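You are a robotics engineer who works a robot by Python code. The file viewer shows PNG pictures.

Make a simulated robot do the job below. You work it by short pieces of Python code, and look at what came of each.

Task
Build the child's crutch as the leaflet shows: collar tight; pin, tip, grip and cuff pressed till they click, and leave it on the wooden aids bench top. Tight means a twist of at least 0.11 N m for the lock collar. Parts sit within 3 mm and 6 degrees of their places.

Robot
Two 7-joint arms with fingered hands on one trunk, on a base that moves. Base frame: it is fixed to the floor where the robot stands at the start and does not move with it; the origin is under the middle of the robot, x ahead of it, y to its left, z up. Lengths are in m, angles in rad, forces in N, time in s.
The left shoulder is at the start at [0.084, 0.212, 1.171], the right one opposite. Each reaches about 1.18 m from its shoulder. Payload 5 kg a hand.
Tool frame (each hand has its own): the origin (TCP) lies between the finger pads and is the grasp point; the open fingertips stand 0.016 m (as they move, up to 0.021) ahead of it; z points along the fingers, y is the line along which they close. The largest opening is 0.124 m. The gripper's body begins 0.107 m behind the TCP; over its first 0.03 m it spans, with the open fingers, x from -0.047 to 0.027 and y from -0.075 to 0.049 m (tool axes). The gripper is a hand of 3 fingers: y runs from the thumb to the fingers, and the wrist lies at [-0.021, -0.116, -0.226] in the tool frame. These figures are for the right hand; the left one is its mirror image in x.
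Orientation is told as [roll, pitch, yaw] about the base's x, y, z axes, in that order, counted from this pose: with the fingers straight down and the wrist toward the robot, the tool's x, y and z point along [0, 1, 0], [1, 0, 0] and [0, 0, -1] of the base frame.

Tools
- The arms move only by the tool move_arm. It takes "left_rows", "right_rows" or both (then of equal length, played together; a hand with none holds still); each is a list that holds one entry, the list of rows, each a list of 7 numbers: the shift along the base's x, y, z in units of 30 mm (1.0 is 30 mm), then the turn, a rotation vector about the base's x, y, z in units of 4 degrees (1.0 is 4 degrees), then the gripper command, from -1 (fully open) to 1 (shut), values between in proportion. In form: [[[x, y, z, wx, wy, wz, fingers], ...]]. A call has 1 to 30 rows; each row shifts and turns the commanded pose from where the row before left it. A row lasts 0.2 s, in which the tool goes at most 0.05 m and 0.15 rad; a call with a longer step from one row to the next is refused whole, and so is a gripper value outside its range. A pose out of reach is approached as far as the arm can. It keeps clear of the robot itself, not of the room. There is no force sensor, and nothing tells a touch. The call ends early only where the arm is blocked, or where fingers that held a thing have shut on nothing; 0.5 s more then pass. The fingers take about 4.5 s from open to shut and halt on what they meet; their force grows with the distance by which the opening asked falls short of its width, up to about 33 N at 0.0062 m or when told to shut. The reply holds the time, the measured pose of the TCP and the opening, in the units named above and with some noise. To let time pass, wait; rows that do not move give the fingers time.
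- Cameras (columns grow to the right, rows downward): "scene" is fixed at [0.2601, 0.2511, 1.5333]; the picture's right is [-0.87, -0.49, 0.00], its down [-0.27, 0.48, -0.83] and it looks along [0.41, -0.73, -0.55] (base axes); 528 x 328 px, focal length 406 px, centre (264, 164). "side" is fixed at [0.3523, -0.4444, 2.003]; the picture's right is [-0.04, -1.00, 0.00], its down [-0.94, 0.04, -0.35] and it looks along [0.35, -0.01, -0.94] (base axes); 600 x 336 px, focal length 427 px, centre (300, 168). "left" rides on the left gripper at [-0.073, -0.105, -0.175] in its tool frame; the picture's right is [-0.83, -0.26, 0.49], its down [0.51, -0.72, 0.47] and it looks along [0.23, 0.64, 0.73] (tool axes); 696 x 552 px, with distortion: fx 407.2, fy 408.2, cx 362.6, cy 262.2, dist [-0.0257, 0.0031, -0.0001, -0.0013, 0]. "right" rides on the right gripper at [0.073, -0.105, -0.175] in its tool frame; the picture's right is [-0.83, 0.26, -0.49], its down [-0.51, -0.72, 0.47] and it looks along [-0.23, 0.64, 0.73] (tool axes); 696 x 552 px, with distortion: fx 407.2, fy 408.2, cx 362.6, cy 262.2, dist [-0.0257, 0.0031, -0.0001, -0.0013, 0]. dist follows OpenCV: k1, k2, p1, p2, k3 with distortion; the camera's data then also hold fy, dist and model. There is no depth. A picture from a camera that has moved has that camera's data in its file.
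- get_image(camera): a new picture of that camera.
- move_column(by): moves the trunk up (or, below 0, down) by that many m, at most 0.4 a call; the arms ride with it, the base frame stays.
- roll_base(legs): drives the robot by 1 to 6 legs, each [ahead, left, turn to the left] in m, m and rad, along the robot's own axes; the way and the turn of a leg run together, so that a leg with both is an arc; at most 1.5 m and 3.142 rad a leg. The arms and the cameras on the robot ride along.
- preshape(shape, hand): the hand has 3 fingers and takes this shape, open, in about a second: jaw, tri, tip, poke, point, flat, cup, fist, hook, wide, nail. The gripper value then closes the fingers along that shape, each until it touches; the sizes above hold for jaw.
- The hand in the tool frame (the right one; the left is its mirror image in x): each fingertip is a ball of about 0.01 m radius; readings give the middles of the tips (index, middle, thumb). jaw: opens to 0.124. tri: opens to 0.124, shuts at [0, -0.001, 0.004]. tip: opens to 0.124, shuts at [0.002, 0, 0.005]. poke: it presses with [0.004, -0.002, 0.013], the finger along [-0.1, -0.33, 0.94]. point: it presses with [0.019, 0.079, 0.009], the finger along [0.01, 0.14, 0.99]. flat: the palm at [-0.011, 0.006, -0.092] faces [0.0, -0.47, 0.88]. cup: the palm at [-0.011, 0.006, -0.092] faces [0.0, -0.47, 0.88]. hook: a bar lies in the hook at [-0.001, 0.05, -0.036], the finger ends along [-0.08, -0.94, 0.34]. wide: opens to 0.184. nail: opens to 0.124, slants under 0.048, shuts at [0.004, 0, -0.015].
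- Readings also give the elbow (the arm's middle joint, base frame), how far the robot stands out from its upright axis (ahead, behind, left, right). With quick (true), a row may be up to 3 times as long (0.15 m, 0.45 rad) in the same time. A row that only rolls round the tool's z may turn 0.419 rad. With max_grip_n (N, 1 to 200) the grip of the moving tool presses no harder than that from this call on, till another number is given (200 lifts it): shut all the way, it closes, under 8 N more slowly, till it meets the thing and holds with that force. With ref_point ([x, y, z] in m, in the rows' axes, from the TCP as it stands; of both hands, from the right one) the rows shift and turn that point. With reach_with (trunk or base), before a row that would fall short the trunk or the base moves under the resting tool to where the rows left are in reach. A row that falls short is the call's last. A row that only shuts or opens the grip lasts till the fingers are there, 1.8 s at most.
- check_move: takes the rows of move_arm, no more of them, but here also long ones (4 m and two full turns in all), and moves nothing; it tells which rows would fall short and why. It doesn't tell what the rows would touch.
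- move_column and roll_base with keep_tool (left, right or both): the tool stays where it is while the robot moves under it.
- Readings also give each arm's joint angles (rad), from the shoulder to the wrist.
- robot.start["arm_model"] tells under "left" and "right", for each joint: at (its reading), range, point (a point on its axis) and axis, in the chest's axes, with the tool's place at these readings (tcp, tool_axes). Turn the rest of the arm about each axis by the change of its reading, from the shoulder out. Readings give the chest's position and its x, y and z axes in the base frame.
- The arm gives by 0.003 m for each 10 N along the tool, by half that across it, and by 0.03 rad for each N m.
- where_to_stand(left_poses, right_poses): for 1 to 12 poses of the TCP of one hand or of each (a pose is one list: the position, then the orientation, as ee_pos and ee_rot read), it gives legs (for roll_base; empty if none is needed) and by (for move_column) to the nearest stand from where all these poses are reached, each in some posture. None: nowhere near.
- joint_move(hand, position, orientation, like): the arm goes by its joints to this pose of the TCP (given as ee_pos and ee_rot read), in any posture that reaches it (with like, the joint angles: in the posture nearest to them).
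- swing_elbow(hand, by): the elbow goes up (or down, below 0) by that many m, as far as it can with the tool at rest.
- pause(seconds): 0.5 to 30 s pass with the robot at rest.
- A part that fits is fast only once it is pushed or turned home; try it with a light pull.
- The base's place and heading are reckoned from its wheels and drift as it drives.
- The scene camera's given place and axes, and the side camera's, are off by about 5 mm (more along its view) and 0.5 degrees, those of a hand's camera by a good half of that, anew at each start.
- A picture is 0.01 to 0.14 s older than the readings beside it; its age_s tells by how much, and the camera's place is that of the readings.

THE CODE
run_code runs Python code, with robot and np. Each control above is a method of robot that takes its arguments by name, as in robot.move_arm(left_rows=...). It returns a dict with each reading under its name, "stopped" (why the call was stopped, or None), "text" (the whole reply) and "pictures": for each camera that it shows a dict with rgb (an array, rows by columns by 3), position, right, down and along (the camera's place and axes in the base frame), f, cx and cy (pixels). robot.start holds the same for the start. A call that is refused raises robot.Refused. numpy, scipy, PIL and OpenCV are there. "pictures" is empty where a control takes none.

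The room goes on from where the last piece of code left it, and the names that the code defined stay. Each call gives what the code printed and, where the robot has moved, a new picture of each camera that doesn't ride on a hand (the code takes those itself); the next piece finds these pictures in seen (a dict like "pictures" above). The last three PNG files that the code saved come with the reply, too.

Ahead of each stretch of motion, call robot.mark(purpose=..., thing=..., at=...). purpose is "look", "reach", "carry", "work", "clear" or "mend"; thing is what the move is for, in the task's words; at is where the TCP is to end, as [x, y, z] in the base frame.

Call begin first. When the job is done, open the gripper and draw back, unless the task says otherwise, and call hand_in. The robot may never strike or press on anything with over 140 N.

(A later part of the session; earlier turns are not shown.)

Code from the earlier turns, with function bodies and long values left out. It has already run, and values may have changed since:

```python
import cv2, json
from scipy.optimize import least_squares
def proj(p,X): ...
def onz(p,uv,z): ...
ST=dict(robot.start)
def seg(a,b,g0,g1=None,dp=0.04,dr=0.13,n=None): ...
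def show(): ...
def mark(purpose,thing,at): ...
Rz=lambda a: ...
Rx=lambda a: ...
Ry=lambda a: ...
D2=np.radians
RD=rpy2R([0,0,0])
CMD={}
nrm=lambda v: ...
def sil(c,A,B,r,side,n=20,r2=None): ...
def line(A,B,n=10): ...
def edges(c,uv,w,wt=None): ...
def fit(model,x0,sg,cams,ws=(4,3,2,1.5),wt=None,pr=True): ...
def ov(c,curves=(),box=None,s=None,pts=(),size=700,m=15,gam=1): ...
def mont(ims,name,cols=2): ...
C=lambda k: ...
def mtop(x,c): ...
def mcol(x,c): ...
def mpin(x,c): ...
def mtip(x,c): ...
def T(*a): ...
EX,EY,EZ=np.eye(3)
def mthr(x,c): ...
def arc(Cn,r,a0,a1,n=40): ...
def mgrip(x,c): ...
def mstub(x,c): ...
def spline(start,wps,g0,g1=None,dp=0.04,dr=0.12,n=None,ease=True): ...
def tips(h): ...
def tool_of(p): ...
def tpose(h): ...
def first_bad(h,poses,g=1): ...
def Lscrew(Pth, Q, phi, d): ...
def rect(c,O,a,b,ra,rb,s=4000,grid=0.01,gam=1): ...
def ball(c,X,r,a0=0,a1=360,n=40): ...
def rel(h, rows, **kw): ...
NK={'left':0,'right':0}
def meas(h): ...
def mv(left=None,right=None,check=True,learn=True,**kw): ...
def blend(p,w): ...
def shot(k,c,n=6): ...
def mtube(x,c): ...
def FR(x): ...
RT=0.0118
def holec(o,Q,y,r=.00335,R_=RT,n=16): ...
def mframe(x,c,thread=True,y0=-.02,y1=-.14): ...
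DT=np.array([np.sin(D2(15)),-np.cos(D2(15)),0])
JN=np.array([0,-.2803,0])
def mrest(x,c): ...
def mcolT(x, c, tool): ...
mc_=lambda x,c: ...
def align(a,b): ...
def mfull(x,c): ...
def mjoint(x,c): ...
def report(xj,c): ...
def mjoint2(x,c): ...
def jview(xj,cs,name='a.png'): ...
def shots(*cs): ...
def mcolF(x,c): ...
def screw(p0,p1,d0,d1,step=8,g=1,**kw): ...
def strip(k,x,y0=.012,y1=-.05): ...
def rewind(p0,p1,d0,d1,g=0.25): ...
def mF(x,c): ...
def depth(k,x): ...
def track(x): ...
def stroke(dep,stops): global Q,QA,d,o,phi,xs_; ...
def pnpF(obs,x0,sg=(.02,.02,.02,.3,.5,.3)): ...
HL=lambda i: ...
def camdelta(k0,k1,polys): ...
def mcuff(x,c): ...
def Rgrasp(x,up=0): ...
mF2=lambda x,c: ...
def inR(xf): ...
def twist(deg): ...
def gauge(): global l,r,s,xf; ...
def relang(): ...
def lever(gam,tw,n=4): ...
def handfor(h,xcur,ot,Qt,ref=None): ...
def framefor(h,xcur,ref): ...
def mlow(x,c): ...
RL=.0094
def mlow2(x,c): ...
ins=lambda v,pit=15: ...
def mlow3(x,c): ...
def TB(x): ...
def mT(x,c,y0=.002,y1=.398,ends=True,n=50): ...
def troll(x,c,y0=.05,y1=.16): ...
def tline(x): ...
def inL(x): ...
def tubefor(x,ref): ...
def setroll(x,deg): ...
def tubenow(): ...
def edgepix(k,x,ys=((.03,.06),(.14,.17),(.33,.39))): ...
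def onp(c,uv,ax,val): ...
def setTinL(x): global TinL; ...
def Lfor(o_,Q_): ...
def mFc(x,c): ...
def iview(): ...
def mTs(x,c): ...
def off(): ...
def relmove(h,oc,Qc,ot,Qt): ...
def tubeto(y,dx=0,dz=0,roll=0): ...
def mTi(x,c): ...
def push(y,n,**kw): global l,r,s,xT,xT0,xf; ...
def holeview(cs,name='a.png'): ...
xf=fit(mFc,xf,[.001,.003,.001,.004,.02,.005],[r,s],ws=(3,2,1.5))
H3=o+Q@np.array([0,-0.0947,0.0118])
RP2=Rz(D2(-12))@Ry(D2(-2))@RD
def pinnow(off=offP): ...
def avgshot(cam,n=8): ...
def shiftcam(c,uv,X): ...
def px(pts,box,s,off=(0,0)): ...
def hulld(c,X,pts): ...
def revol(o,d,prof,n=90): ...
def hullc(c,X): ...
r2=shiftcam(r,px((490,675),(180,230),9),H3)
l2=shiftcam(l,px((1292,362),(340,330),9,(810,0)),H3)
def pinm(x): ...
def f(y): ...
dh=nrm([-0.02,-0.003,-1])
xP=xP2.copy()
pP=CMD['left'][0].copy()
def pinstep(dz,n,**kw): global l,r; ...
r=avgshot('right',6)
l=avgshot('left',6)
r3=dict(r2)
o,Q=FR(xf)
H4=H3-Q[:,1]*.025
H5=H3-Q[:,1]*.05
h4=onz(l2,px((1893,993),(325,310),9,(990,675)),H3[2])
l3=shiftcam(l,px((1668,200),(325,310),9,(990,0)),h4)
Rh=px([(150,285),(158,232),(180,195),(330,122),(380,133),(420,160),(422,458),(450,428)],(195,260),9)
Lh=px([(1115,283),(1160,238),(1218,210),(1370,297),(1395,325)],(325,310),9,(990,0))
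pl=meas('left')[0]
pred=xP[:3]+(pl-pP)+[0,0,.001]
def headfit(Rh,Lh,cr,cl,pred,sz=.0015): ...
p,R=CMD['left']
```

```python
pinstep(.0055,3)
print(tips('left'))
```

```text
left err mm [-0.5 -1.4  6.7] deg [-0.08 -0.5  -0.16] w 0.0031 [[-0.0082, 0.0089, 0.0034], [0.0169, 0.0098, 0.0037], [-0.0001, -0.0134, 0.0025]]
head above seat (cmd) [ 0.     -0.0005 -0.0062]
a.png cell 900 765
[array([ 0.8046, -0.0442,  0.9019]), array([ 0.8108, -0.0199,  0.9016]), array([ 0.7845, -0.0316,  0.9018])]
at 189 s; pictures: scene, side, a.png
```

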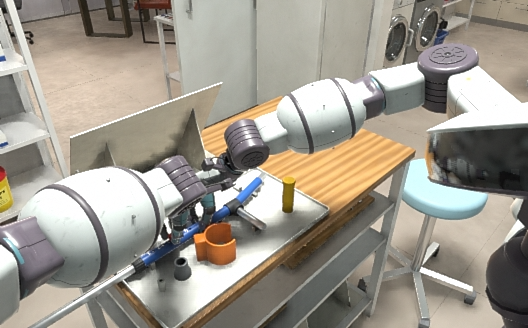

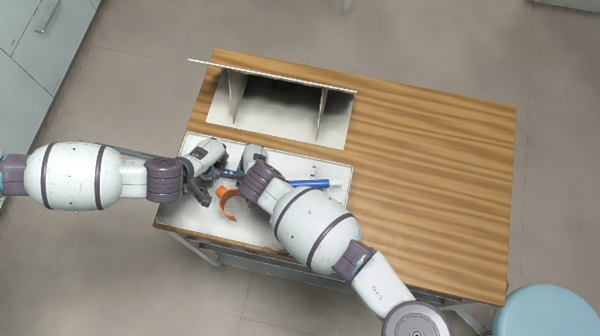

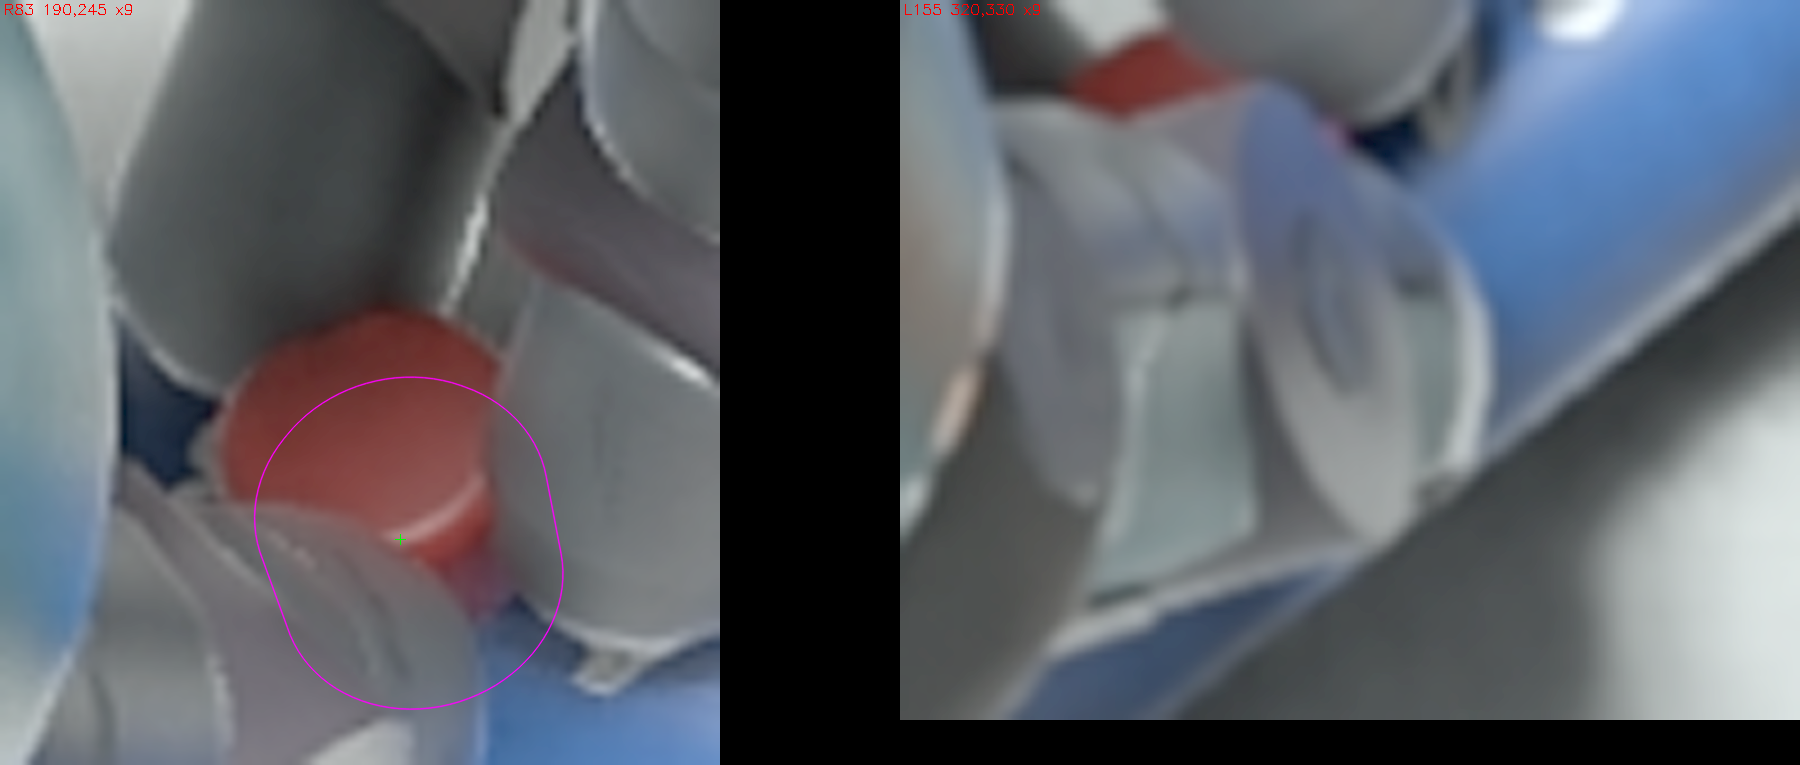

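```python
p,R=CMD['left'];p1=p+[0,0,.0062]
mark('work','pin',p1+[0,0,.02])
mv([(p1,R,1),(p1,R,.68)]+seg((p1,R),(p1+[0,0,.020],R),.68,n=2),None,learn=False,max_grip_n=20)
r=avgshot('right',6);l=avgshot('left',6);s=avgshot('scene',4)
r3=dict(r2);r3['rgb']=r['rgb']
x=xP.copy();x[:3]=H3;x[3:5]=dh[:2];o,d,Hd,Sh=pinm(x)
mont([ov(r3,box=(195,260,305,335),s=9,gam=.6,pts=[H3,H4,H5]),ov(l,box=(325,325,435,400),s=9,gam=.6,pts=[H3,H4,H5]),ov(r3,[hullc(r3,Hd)],box=(195,260,305,335),s=9,gam=.6,pts=[H3,H4,H5]),ov(s,[hullc(s,Hd)],box=(150,210,215,265),s=12,gam=.8)],'a.png',2)
print(tips('left'))
```

```text
left err mm [-0.8 -1.   2.4] deg [ 0.18 -0.16 -0.21] w 0.0203 [[-0.0084, 0.02, 0.0051], [0.0151, 0.0199, 0.0055], [0.0006, -0.0211, 0.0041]]
a.png cell 990 675
[array([ 0.8155, -0.046 ,  0.9217]), array([ 0.8204, -0.023 ,  0.9214]), array([ 0.7773, -0.0285,  0.9212])]
at 192 s; pictures: scene, side, a.png
```

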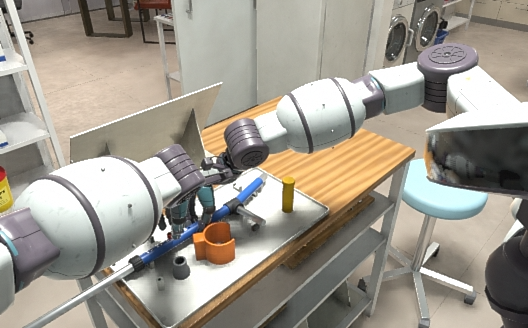

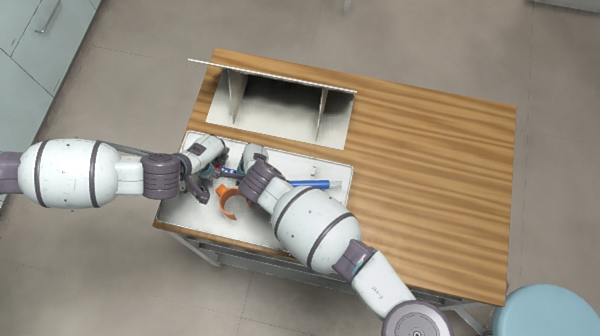

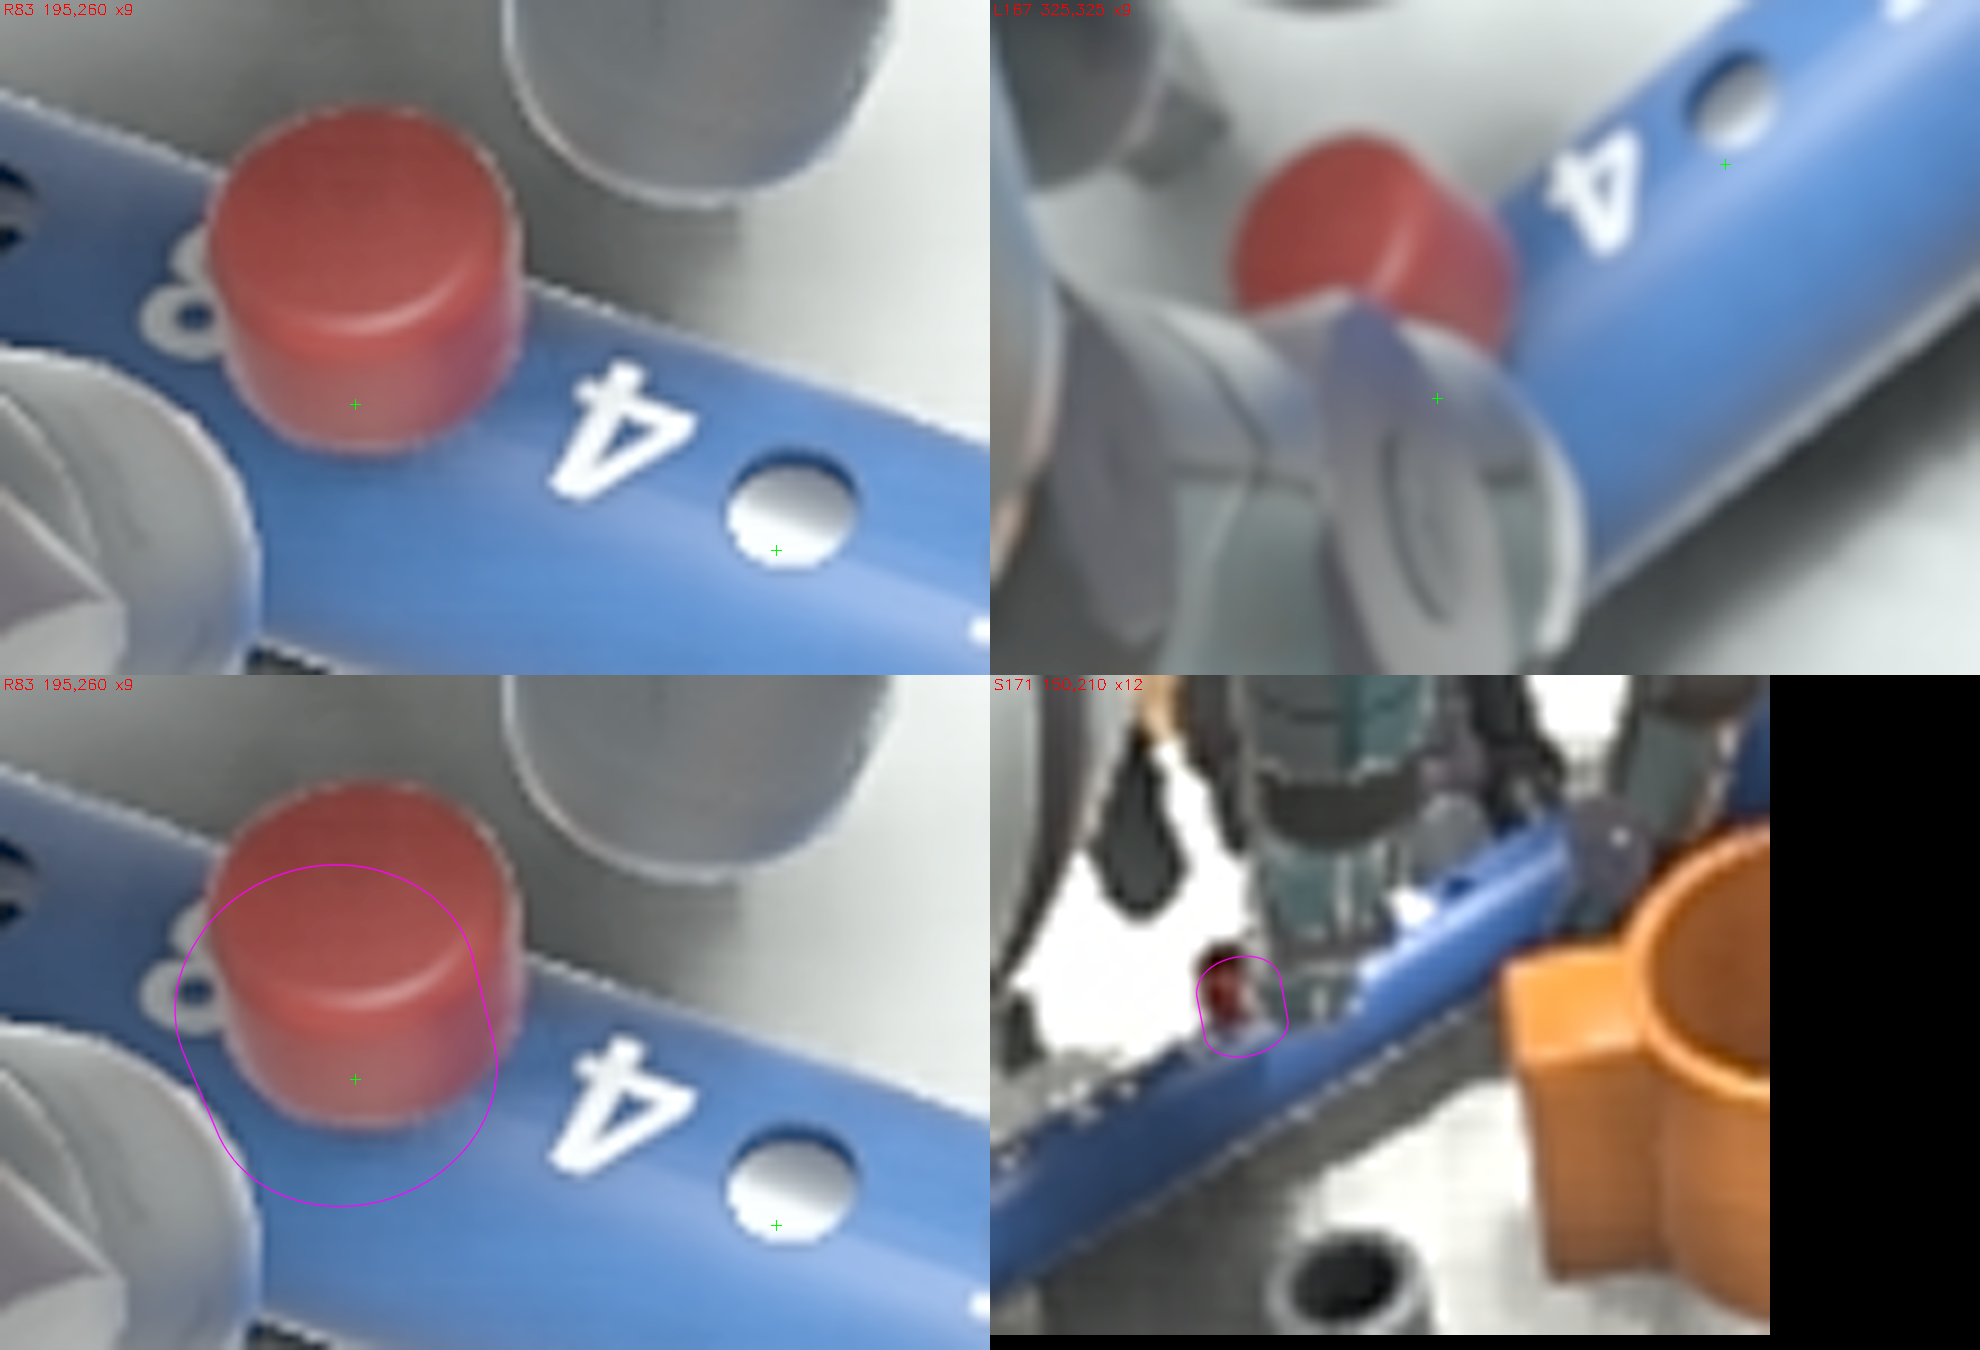

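```python
show();print(ST['right_fingertips'],tips('right'))
print(xf)
dd=avgshot('side',3)
mont([cv2.resize(r['rgb'],None,fx=1.4,fy=1.4),cv2.resize(l['rgb'],None,fx=1.4,fy=1.4)],'b.png')
```

```text
t 191.6 stopped None base [0.0204, -0.0288, -0.265] chest [0.0861, -0.0456, 1.1828]
left [ 0.7976 -0.0335  0.9261] [  0.3  -2.1 -12.3] w 0.0203 q [2.33, 0.571, -1.874, 1.897, 0.991, -1.082, 1.33] elb [0.5244 0.4143 1.2479]
right [ 0.803  -0.0967  0.8812] [20.2 10.1 -0.1] w 0.0224 q [-0.845, 2.379, 1.199, 1.829, 1.269, -0.819, 1.363] elb [ 0.4744 -0.5422  1.2222]
[[0.0085, 0.0193, 0.0056], [-0.0147, 0.0199, 0.0056], [0.0001, -0.0219, 0.0016]] [array([ 0.8216, -0.0868,  0.8755]), array([ 0.8208, -0.1086,  0.8676]), array([ 0.7812, -0.096 ,  0.8836])]
[ 0.8011  0.0682  0.8774 -0.0056  0.0212 -0.0081]
b.png cell 974 773
at 192 s; pictures: b.png
```

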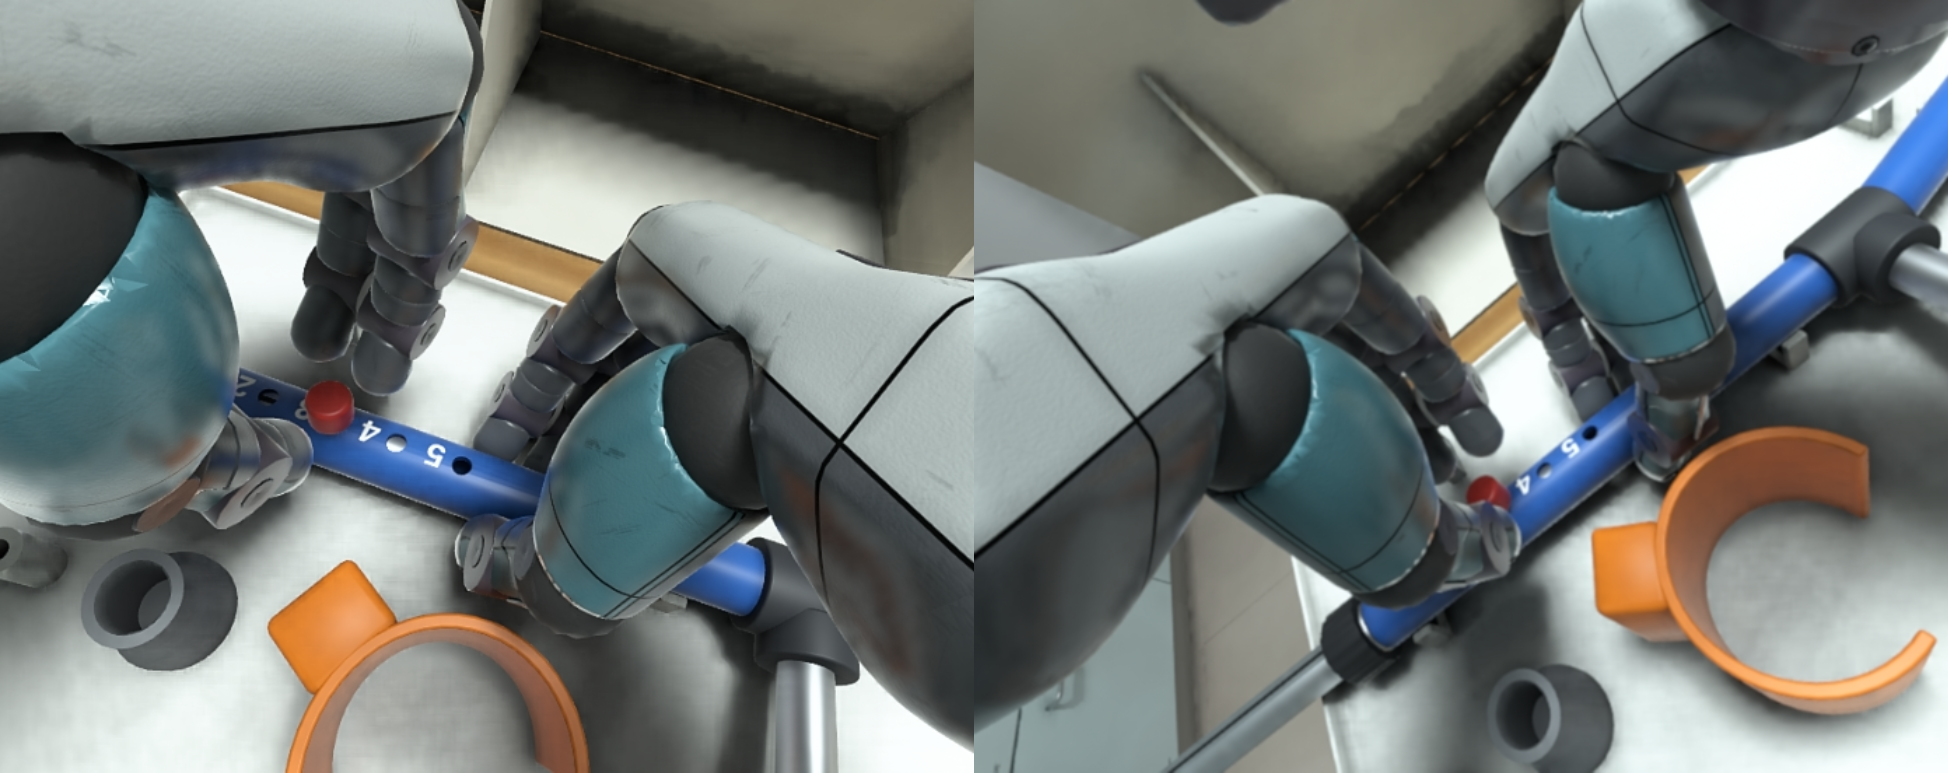

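```python
def mFp(x,c):
    o,Q=FR(x);f=lambda y:o+Q[:,1]*y
    cs=[sil(c,f(-.108),f(-.14),RT,s_,14) for s_ in(1,-1)]+[holec(o,Q,-.0453-.025*i) for i in (3,4)]+[sil(c,f(-.235),f(-.255),RT,s_,8) for s_ in(1,-1)]
    if c['name']=='left': cs+=[sil(c,f(-.02),f(-.045),RT,1,8),sil(c,f(.02),f(.12),RL,1,8),sil(c,f(.02),f(.12),RL,-1,8)]
    else: cs+=[holec(o,Q,-.0703)]
    return cs+[a[:8] for a in mrest(x,c)[2:]]
x0=xf.copy();x0[4]+=.2;x0[0]+=.002
xf1=fit(mFp,x0,[.003,.003,.002,.01,.1,.02],[r,l],ws=(6,4,3,2,1.5))
o,Q=FR(xf1);print(np.degrees(xf1[3:]))
H3n=o+Q@np.array([0,-.0953,.0118]);H4n=o+Q@np.array([0,-.1203,.0116]);print(H3n)
rr=shiftcam(r,px((793,508),(195,260),9),H4n);ll=shiftcam(l,px((1731,100),(325,325),9,(990,0)),H4n)
Rh=px([(207,235),(228,172),(280,125),(365,103),(450,125),(500,172),(522,240),(524,300),(505,370),(440,436),(350,455),(280,430),(230,368),(212,300)],(195,260),9)
Lh=px([(1230,265),(1248,205),(1295,152),(1355,130),(1410,148),(1480,200),(1518,275),(1503,345)],(325,325),9,(990,0))
def f(y):
    x=xP.copy();x[:3]=H3n+Q@(y[:3]*[.0005,.0005,.005]);x[3:5]=-Q[:2,2]/Q[2,2]+y[3:5]*.03;x[6]+=y[5]*.0003;x[7]+=y[6]*.0005
    f.x=x;Hd=pinm(x)[2];return np.r_[y,hulld(rr,Hd,Rh)/.4,hulld(ll,Hd,Lh)/.5]
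q=least_squares(f,np.zeros(7));f(q.x);print(Q.T@(f.x[:3]-H3n),f.x,q.fun.round(1))
mont([ov(c,mFp(xf1,c)+[hullc(c,pinm(f.x)[2])],size=1000) for c in (r,l)],'a.png')
```

```text
fit [ 0.8026  0.0671  0.8799 -0.0148  0.2149 -0.0246] sd(e-3) [0.28 0.11 0.51 3.09 9.91 2.03] n 186 med 0.61
[-0.8469 12.3116 -1.4117]
[ 0.803  -0.028   0.8931]
[-0.0001 -0.0003  0.0021] [ 0.8033 -0.0283  0.8952 -0.1905 -0.0071  0.0258  0.0078  0.0117  0.0025] [-0.2 -0.6  0.4  0.9  0.2  0.4 -0.7 -0.2 -0.  -0.1 -0.3 -0.9 -0.7  1.4  1.  -1.6 -0.2  0.6 -0.5 -0.6  1.   0.2  0.6  0.5  0.  -0.5  0.9 -0.2  0.6]
a.png cell 934 594
at 192 s; pictures: a.png
```

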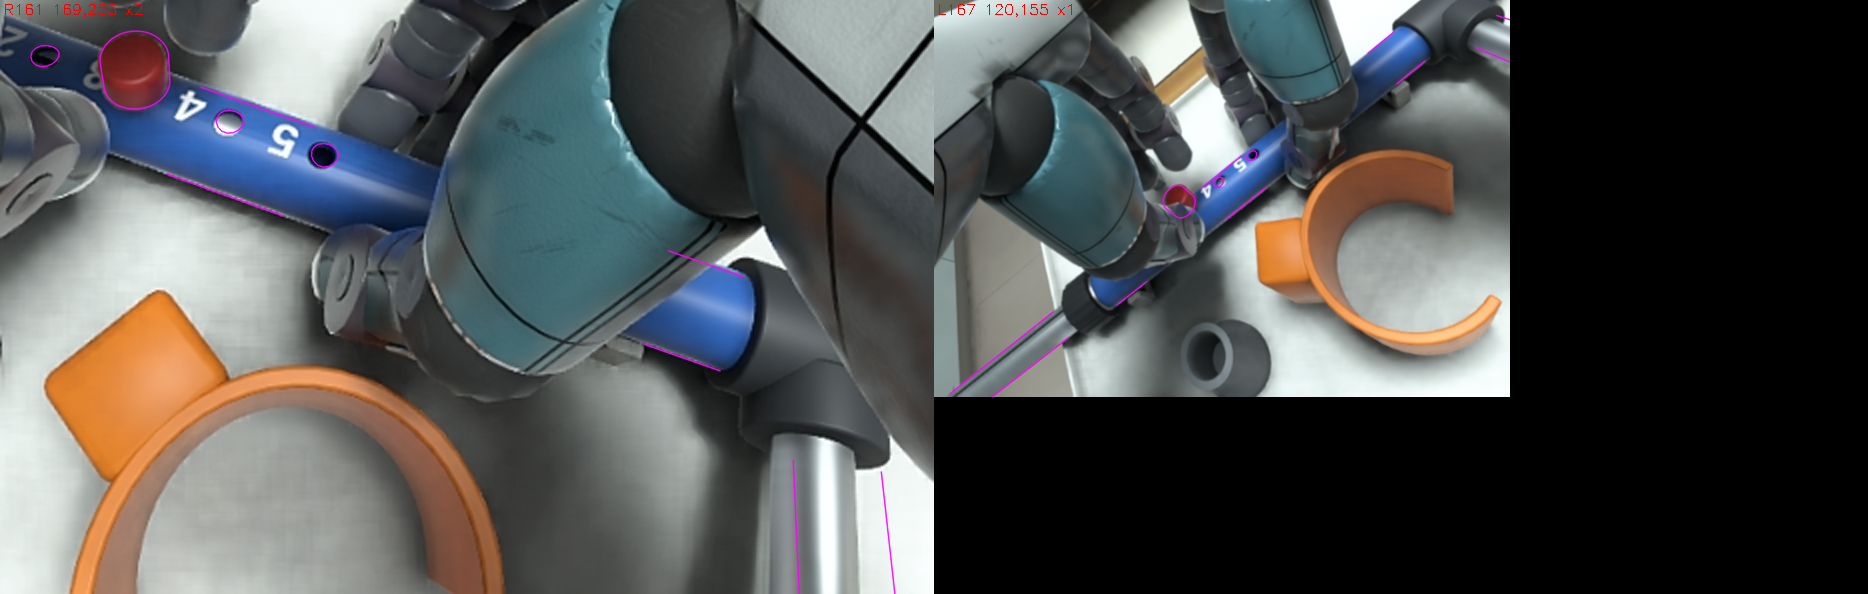

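```python
print(JN,DT)
p,R=CMD['right']
RJ=Rz(D2(15))@Ry(D2(2))@Rx(D2(18))@RD
o,Q=FR(xf);cj=o+Q@(JN+DT*.039)+[.002,0,0];pj=cj-RJ@np.array([0,0,.003]);print(pj)
mark('reach','frame',pj)
p1=p+[.003,0,0]
path=[(p,R,1),(p1,R,.45),(p1,R,.45)]+spline((p1,R),[(p1+[.004,-.006,.04],R),(pj+[0,.02,.06],RJ),(pj-RJ[:,2]*.036,RJ)],.45,.25,dp=.03)
mv(None,path,max_grip_n=3)
r=avgshot('right',3);l=avgshot('left',3)
mont([cv2.resize(r['rgb'],None,fx=1.4,fy=1.4),cv2.resize(l['rgb'],None,fx=1.4,fy=1.4)],'b.png')
```

```text
[ 0.     -0.2803  0.    ] [ 0.2588 -0.9659  0.    ]
[ 0.811  -0.2507  0.8818]
right err mm [ 0.2 -0.1 -0.7] deg [ 0.1   0.12 -0.1 ] w 0.0458 [[0.0077, 0.0331, 0.0056], [-0.0151, 0.033, 0.0044], [0.0001, -0.0337, 0.0032]]
b.png cell 974 773
at 194 s; pictures: scene, side, b.png
```

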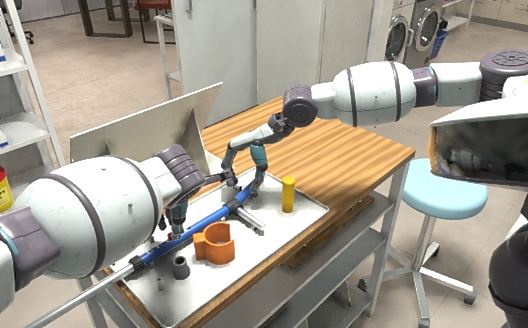

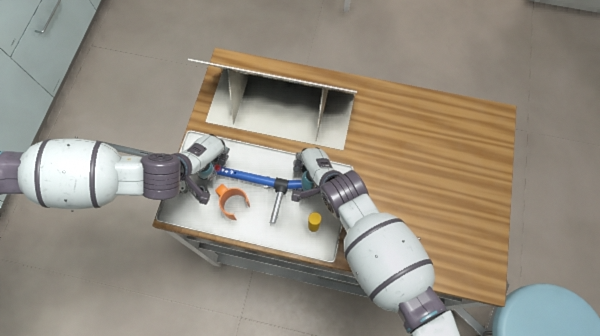

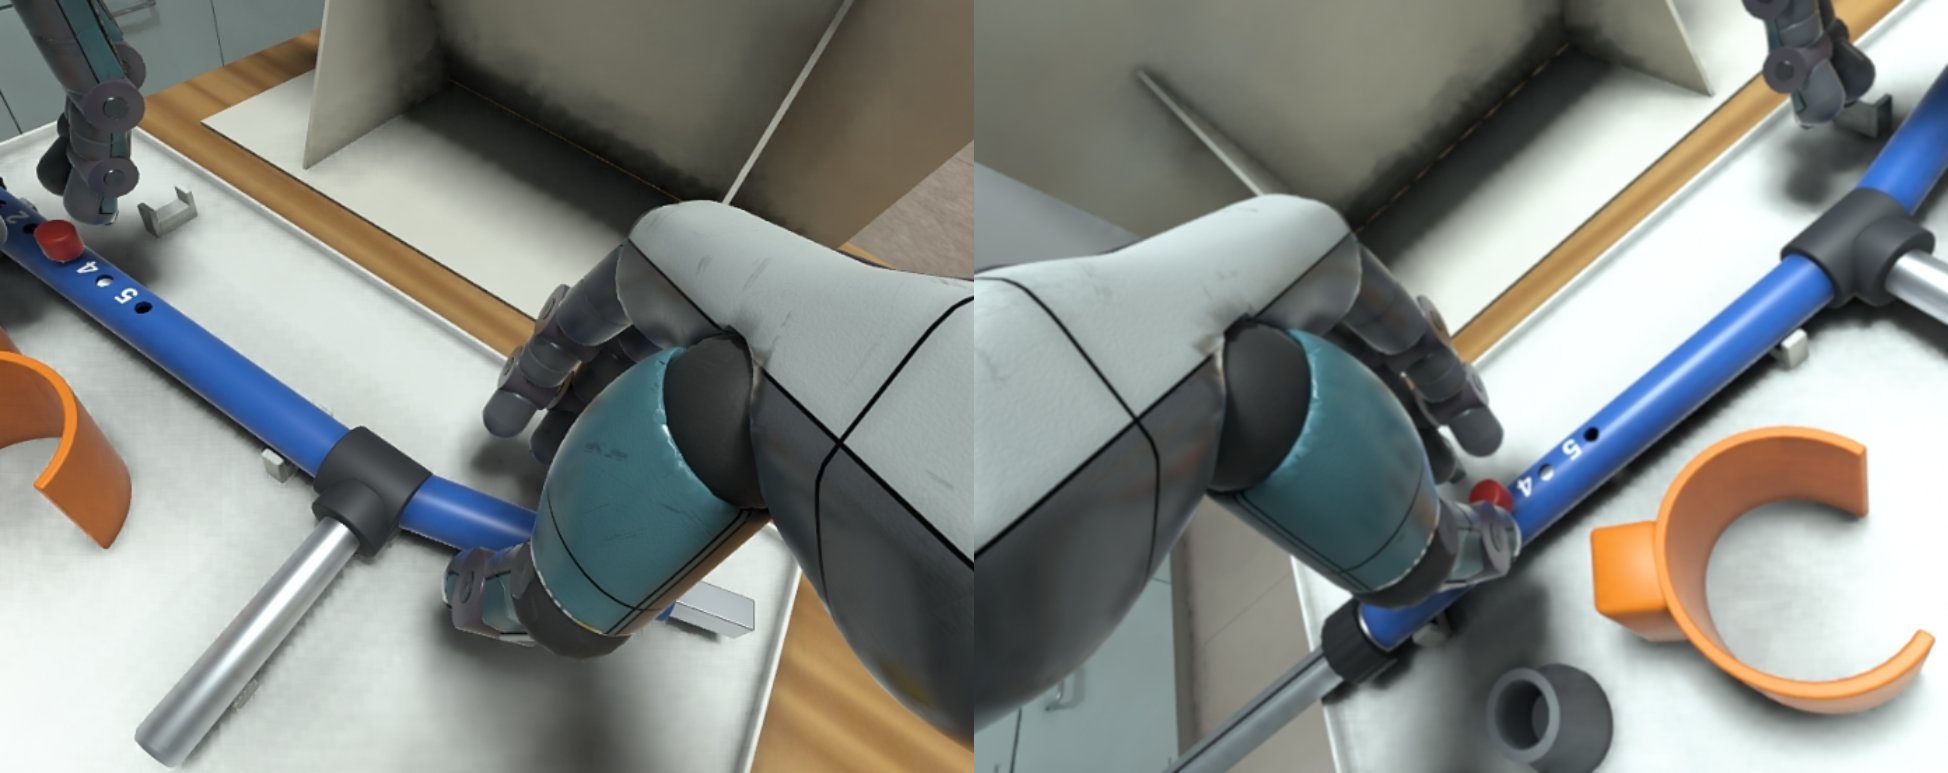

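```python
def mFq(x,c):
    o,Q=FR(x);f=lambda y:o+Q[:,1]*y;J=JN+[0,x[6],0];g=lambda v:o+Q@v
    cs=[sil(c,f(-.108),f(-.225),RT,s_,30) for s_ in(1,-1)]+[holec(o,Q,-.0453-.025*i) for i in (3,4)]
    cs+=[sil(c,g(J+DT*.025),g(J+DT*.05),RT,s_,8) for s_ in(1,-1)]
    if c['name']=='left': cs+=[sil(c,f(.02),f(.12),RL,1,12),sil(c,f(.02),f(.12),RL,-1,12)]+[sil(c,g(J-EX*.03),g(J-EX*.05),.009,s_,6) for s_ in(1,-1)]
    else: cs+=[sil(c,g(J-EX*.03),g(J-EX*.11),.009,s_,20) for s_ in(1,-1)]
    return cs
x0=np.r_[xf,0];x0[4]+=.08;x0[0]+=.004;x0[5]-=.015
xq=fit(mFq,x0,[.003,.003,.001,.005,.1,.02,.003],[r,l],ws=(8,6,4,3,2,1.5))
print(np.degrees(xq[3:6]))
mont([ov(c,mFq(xq,c),box=(0,100,696,552),s=2) for c in (r,l)],'a.png',1)
```

```text
fit [ 0.8042  0.0658  0.877  -0.0097  0.0022 -0.0124  0.0011] sd(e-3) [0.27 0.13 0.43 2.52 8.08 1.5  0.17] n 271 med 0.34
[-0.5579  0.1281 -0.713 ]
a.png cell 1392 904
at 194 s; pictures: a.png
```

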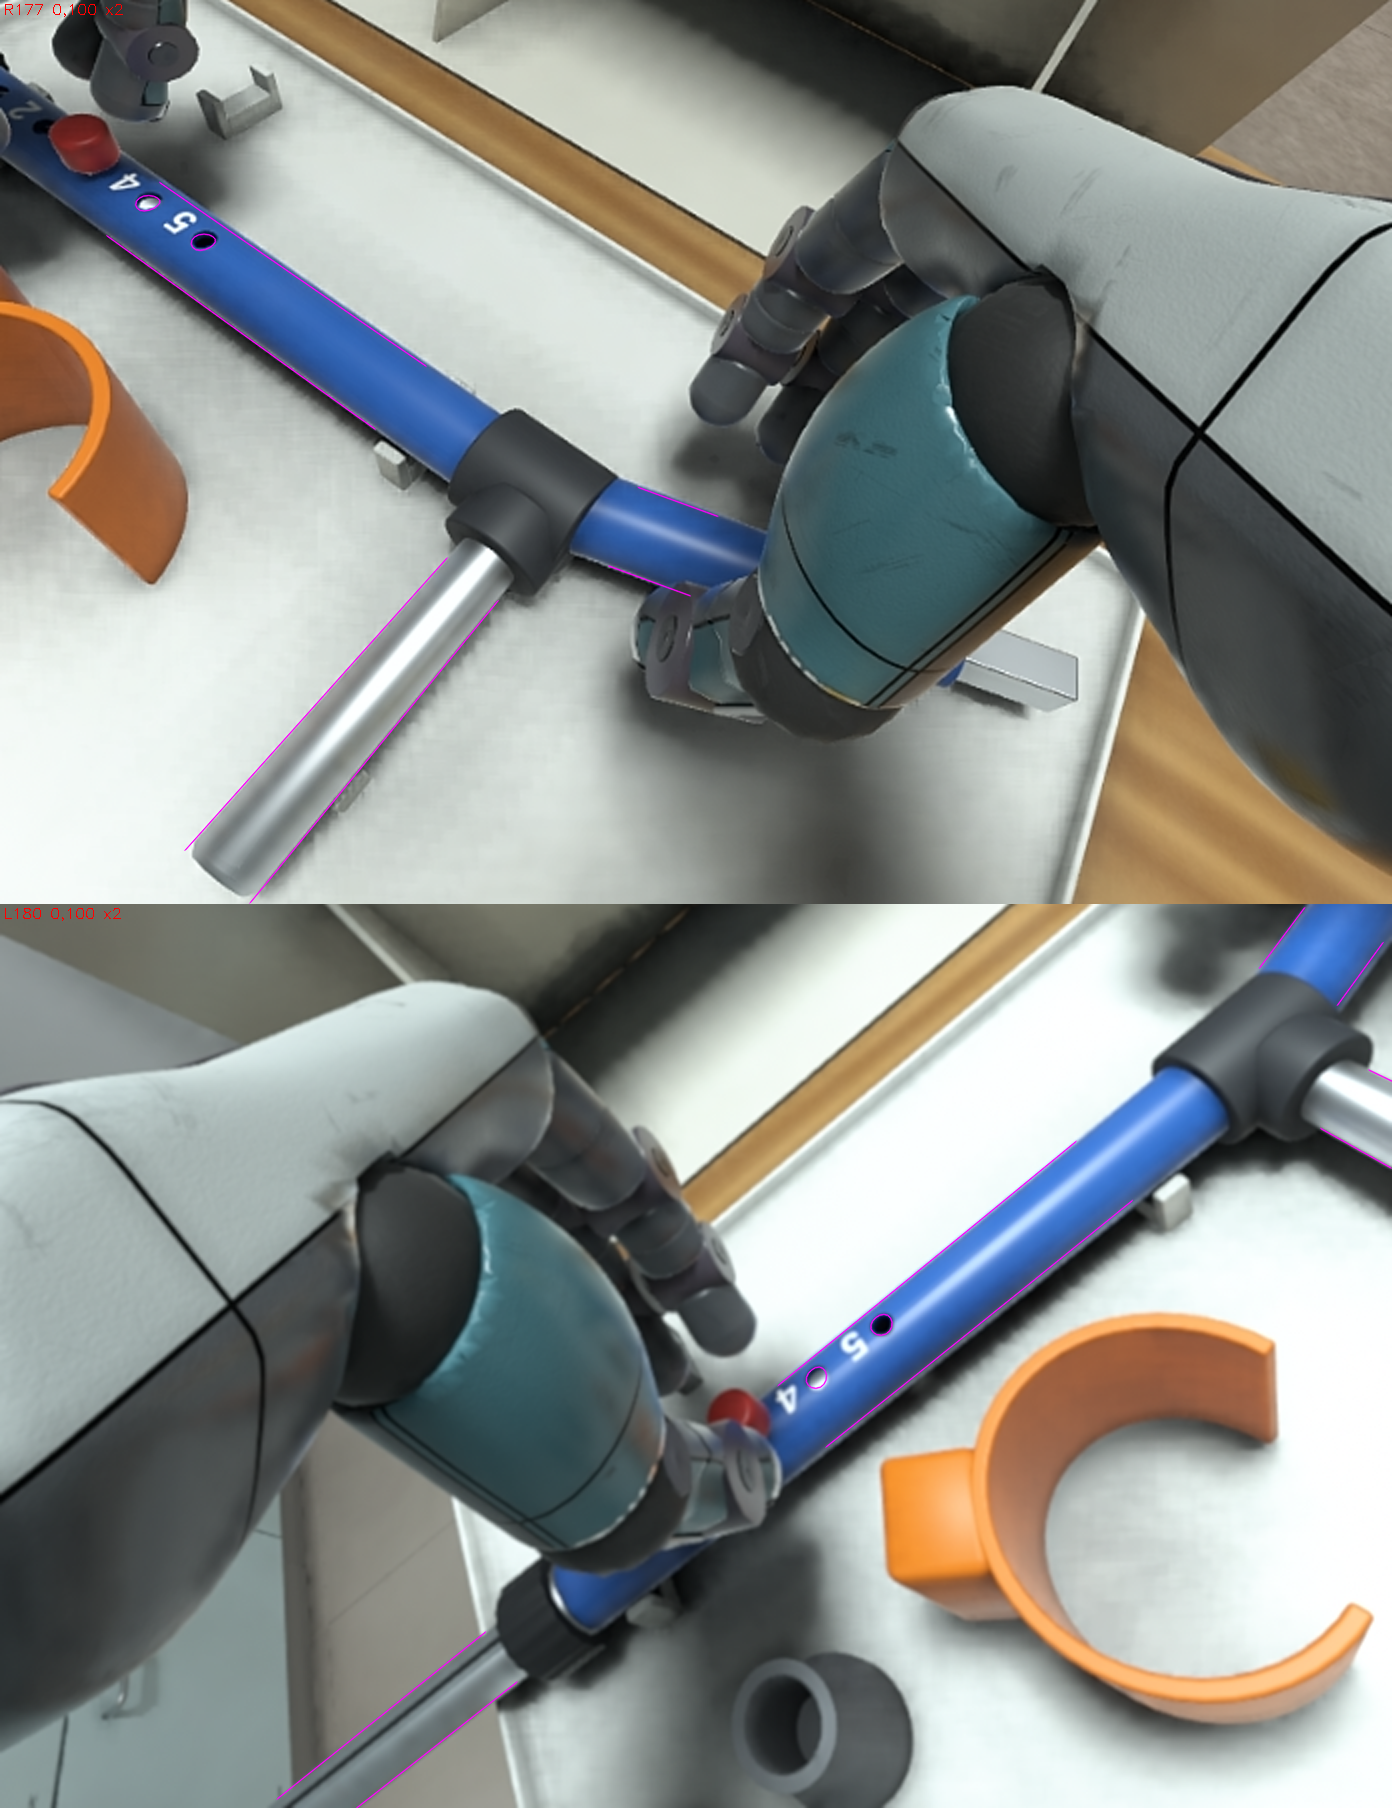

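```python
xf=xq[:6].copy();xf[2]=.8775;xf[3]=-.003;JN=JN+[0,.001,0]
o,Q=FR(xf);H3=o+Q@np.array([0,-.0953,.0118]);print(H3)
cj=o+Q@(JN+DT*.040);pj=cj-RJ@np.array([0,-.0005,.003]);print(pj)
CMD['left']=meas('left');NK['left']=1
pl,Rl=CMD['left'];pp=H3+[0,0,.012+.002+.011]-RP2@np.array([-.008,.009,.005]);print(pp)
mark('reach','frame',pj)
rp=seg(CMD['right'],(pj,RJ),.25,.4,n=4)
lp=spline((pl,Rl),[(pl+[0,0,.004],Rl),(pp+[0,0,.008],RP2)],.68,1,n=4)
mv(lp,rp,max_grip_n=14)
mv([CMD['left']+(1,)],[CMD['right']+(1,)],learn=False)
r=avgshot('right',4);l=avgshot('left',3);rA=r
print(tips('left'),tips('right'))
x=xP.copy();x[:3]=H3;x[3:5]=0;Hd=pinm(x)[2]
bx=proj(r,H3).astype(int);bx=(max(0,bx[0]-50),bx[1]-50,max(0,bx[0]-50)+100,bx[1]+35)
mont([ov(r,[hullc(r,Hd)],box=bx,s=9,gam=.6,pts=list(tips('left'))+[H3-Q[:,1]*.025]),cv2.resize(l['rgb'],None,fx=1.4,fy=1.4),cv2.resize(r['rgb'],None,fx=1.4,fy=1.4)],'b.png')
```

```text
[ 0.803  -0.0294  0.8896]
[ 0.8114 -0.253   0.8813]
[ 0.7957 -0.0197  0.9193]
left err mm [ 0.9  2.  -1.4] deg [-0.14  0.18  0.31] w 0.0002 [[-0.0088, 0.0077, 0.0048], [0.0152, 0.0065, 0.0046], [0.0003, -0.008, 0.0033]]
right err mm [-0.6  0.6  0.1] deg [ 0.02  0.09 -0.05] w 0.0371 [[0.0084, 0.0277, 0.0058], [-0.0153, 0.0278, 0.0046], [-0.0001, -0.0277, 0.0031]]
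left err mm [ 0.1  0.8 -0.4] deg [-0.07  0.1   0.15] w 0.0002 [[-0.0088, 0.0078, 0.0049], [0.0152, 0.0054, 0.0036], [-0.0003, -0.0068, 0.0041]]
right err mm [0.4 0.3 0.7] deg [ 0.08  0.07 -0.07] w 0.0219 [[0.0088, 0.0188, 0.0043], [-0.0164, 0.0186, 0.005], [0.0015, -0.0209, 0.0032]]
[array([ 0.8017, -0.0285,  0.9213]), array([ 0.8042, -0.0045,  0.9224]), array([ 0.7891, -0.0172,  0.9216])] [array([ 0.8271, -0.2386,  0.8796]), array([ 0.8328, -0.2617,  0.8711]), array([ 0.7906, -0.2559,  0.8798])]
b.png cell 974 773
at 205 s; pictures: scene, side, b.png
```

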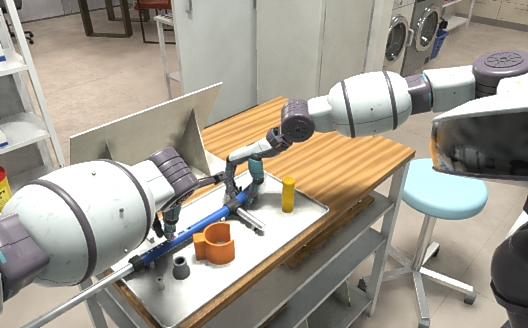

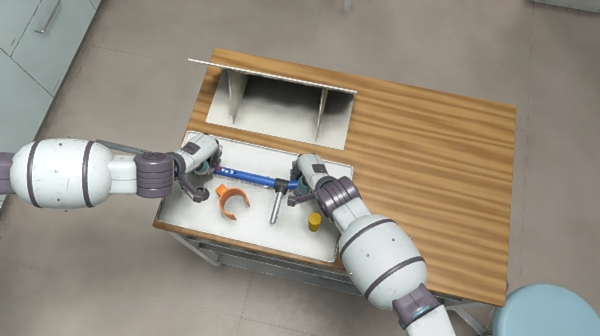

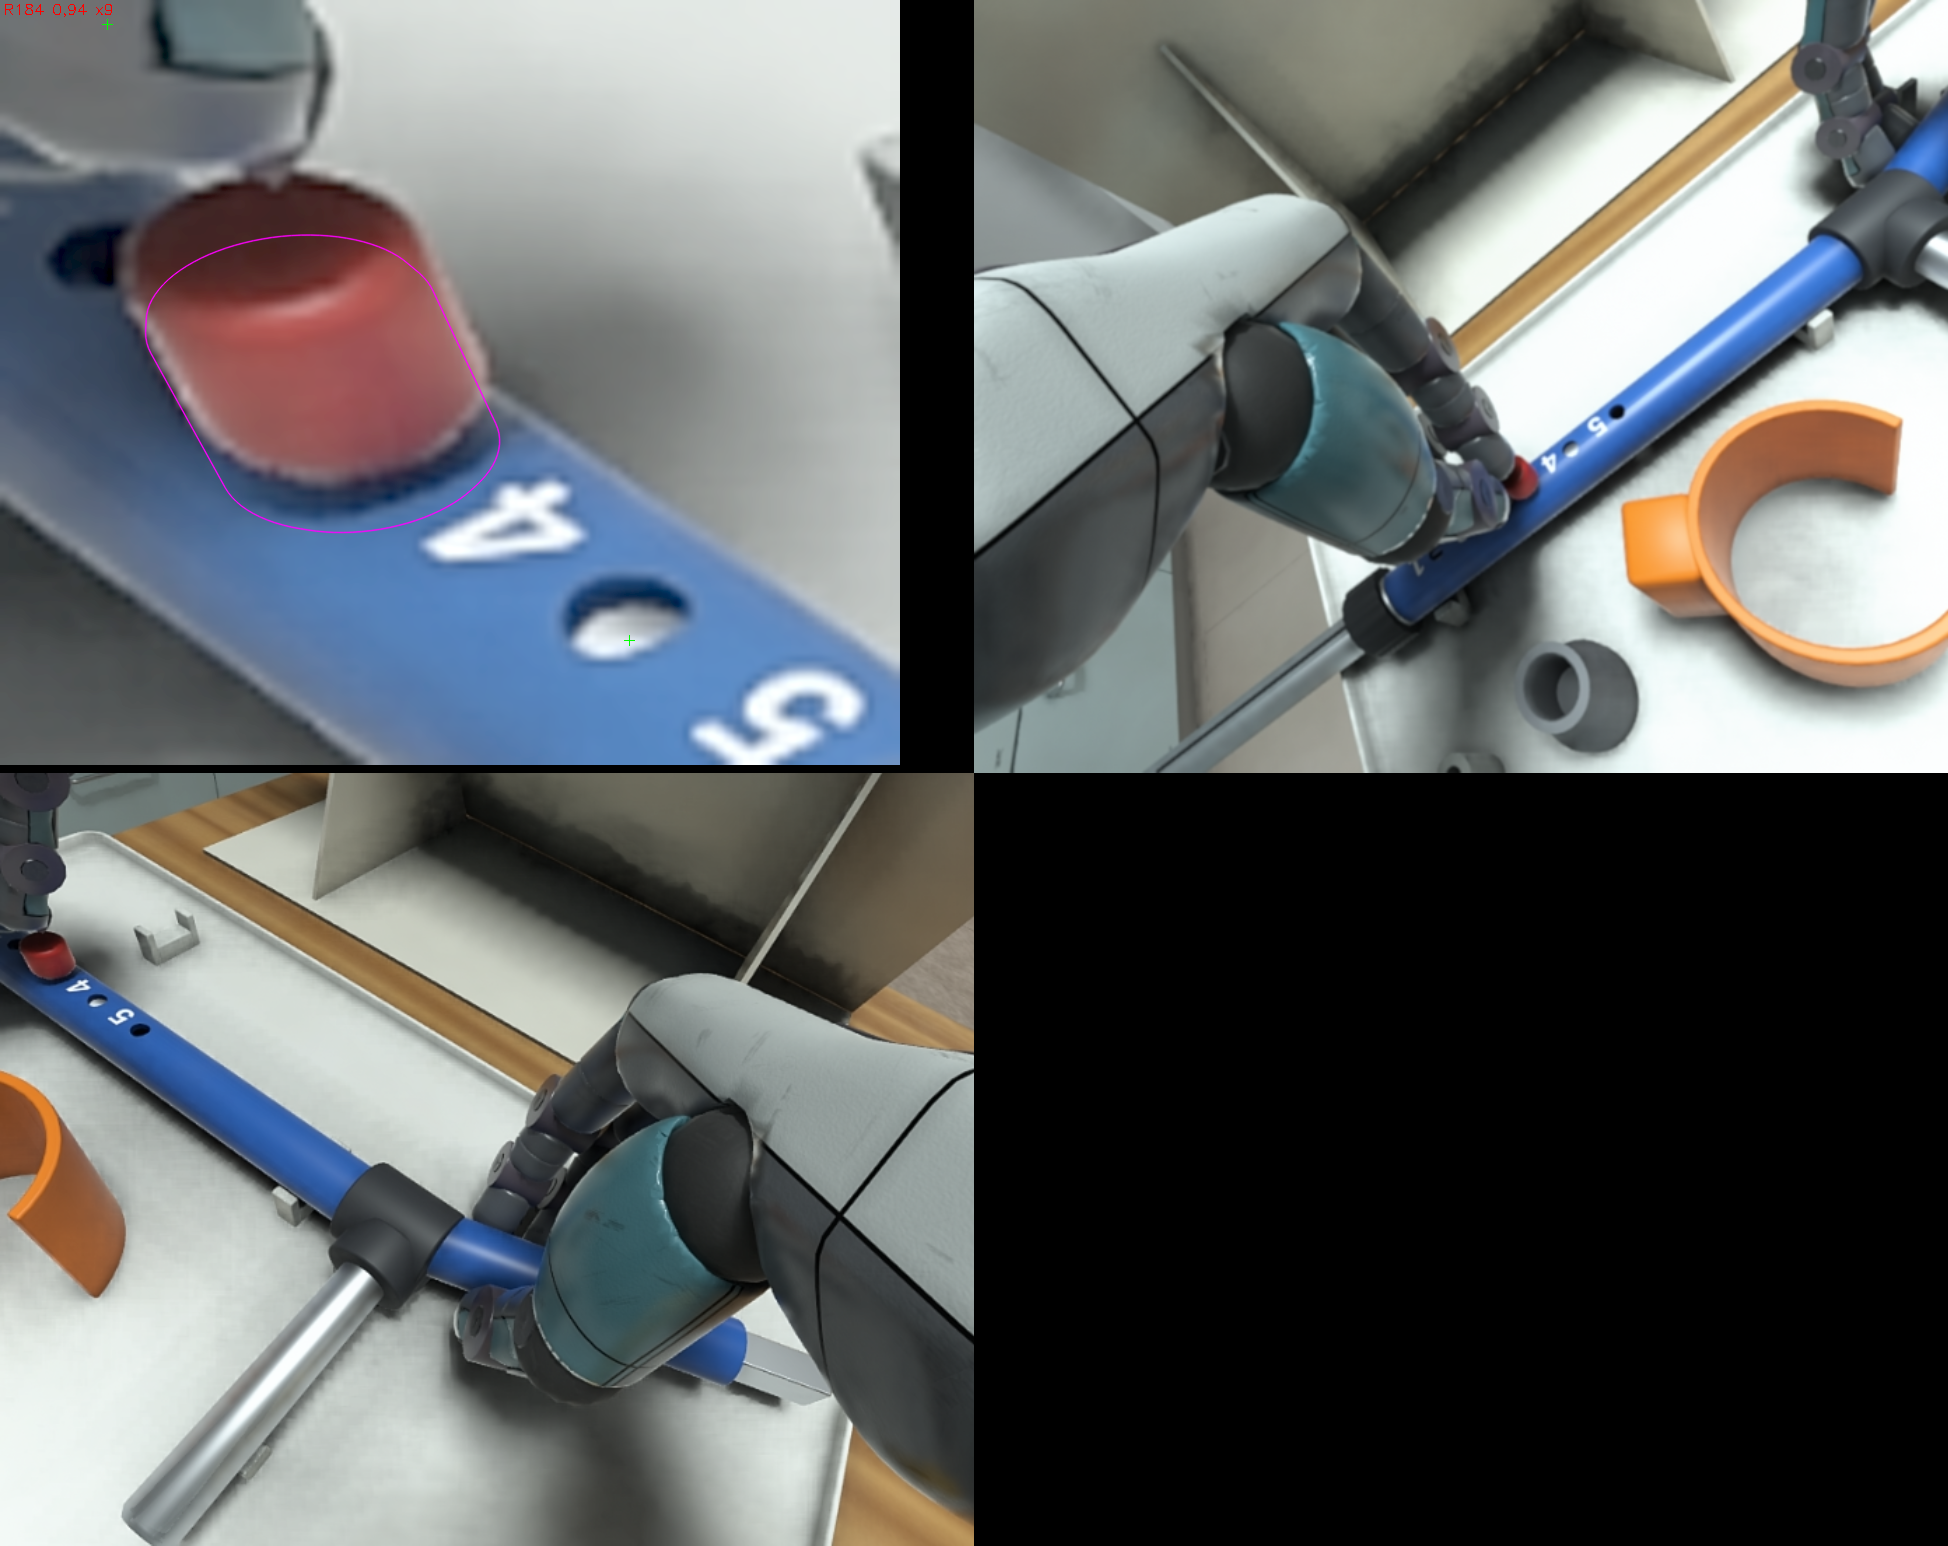

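```python
p,R=CMD['left'];p0=p.copy();t=p+[.0012,-.0005,-.017]
mark('work','pin',t)
mv([(p+[.0012,-.0005,-.005],R,1)]+seg((p+[.0012,-.0005,-.005],R),(t,R),1,n=4),None,learn=False,max_grip_n=25)
r=avgshot('right',4);l=avgshot('left',3)
print(tips('left'))
mont([ov(rA,box=bx,s=9,gam=.6),ov(r,box=bx,s=9,gam=.6)],'b.png')
```

```text
left err mm [ 1.9 -0.6  7.7] deg [-0.45 -0.44  0.23] w 0.0002 [[-0.009, 0.0065, 0.0039], [0.0152, 0.0054, 0.0036], [-0.0003, -0.0068, 0.0041]]
[array([ 0.8031, -0.0292,  0.9131]), array([ 0.8068, -0.0052,  0.9132]), array([ 0.7918, -0.018 ,  0.9123])]
b.png cell 900 765
at 207 s; pictures: scene, side, b.png
```

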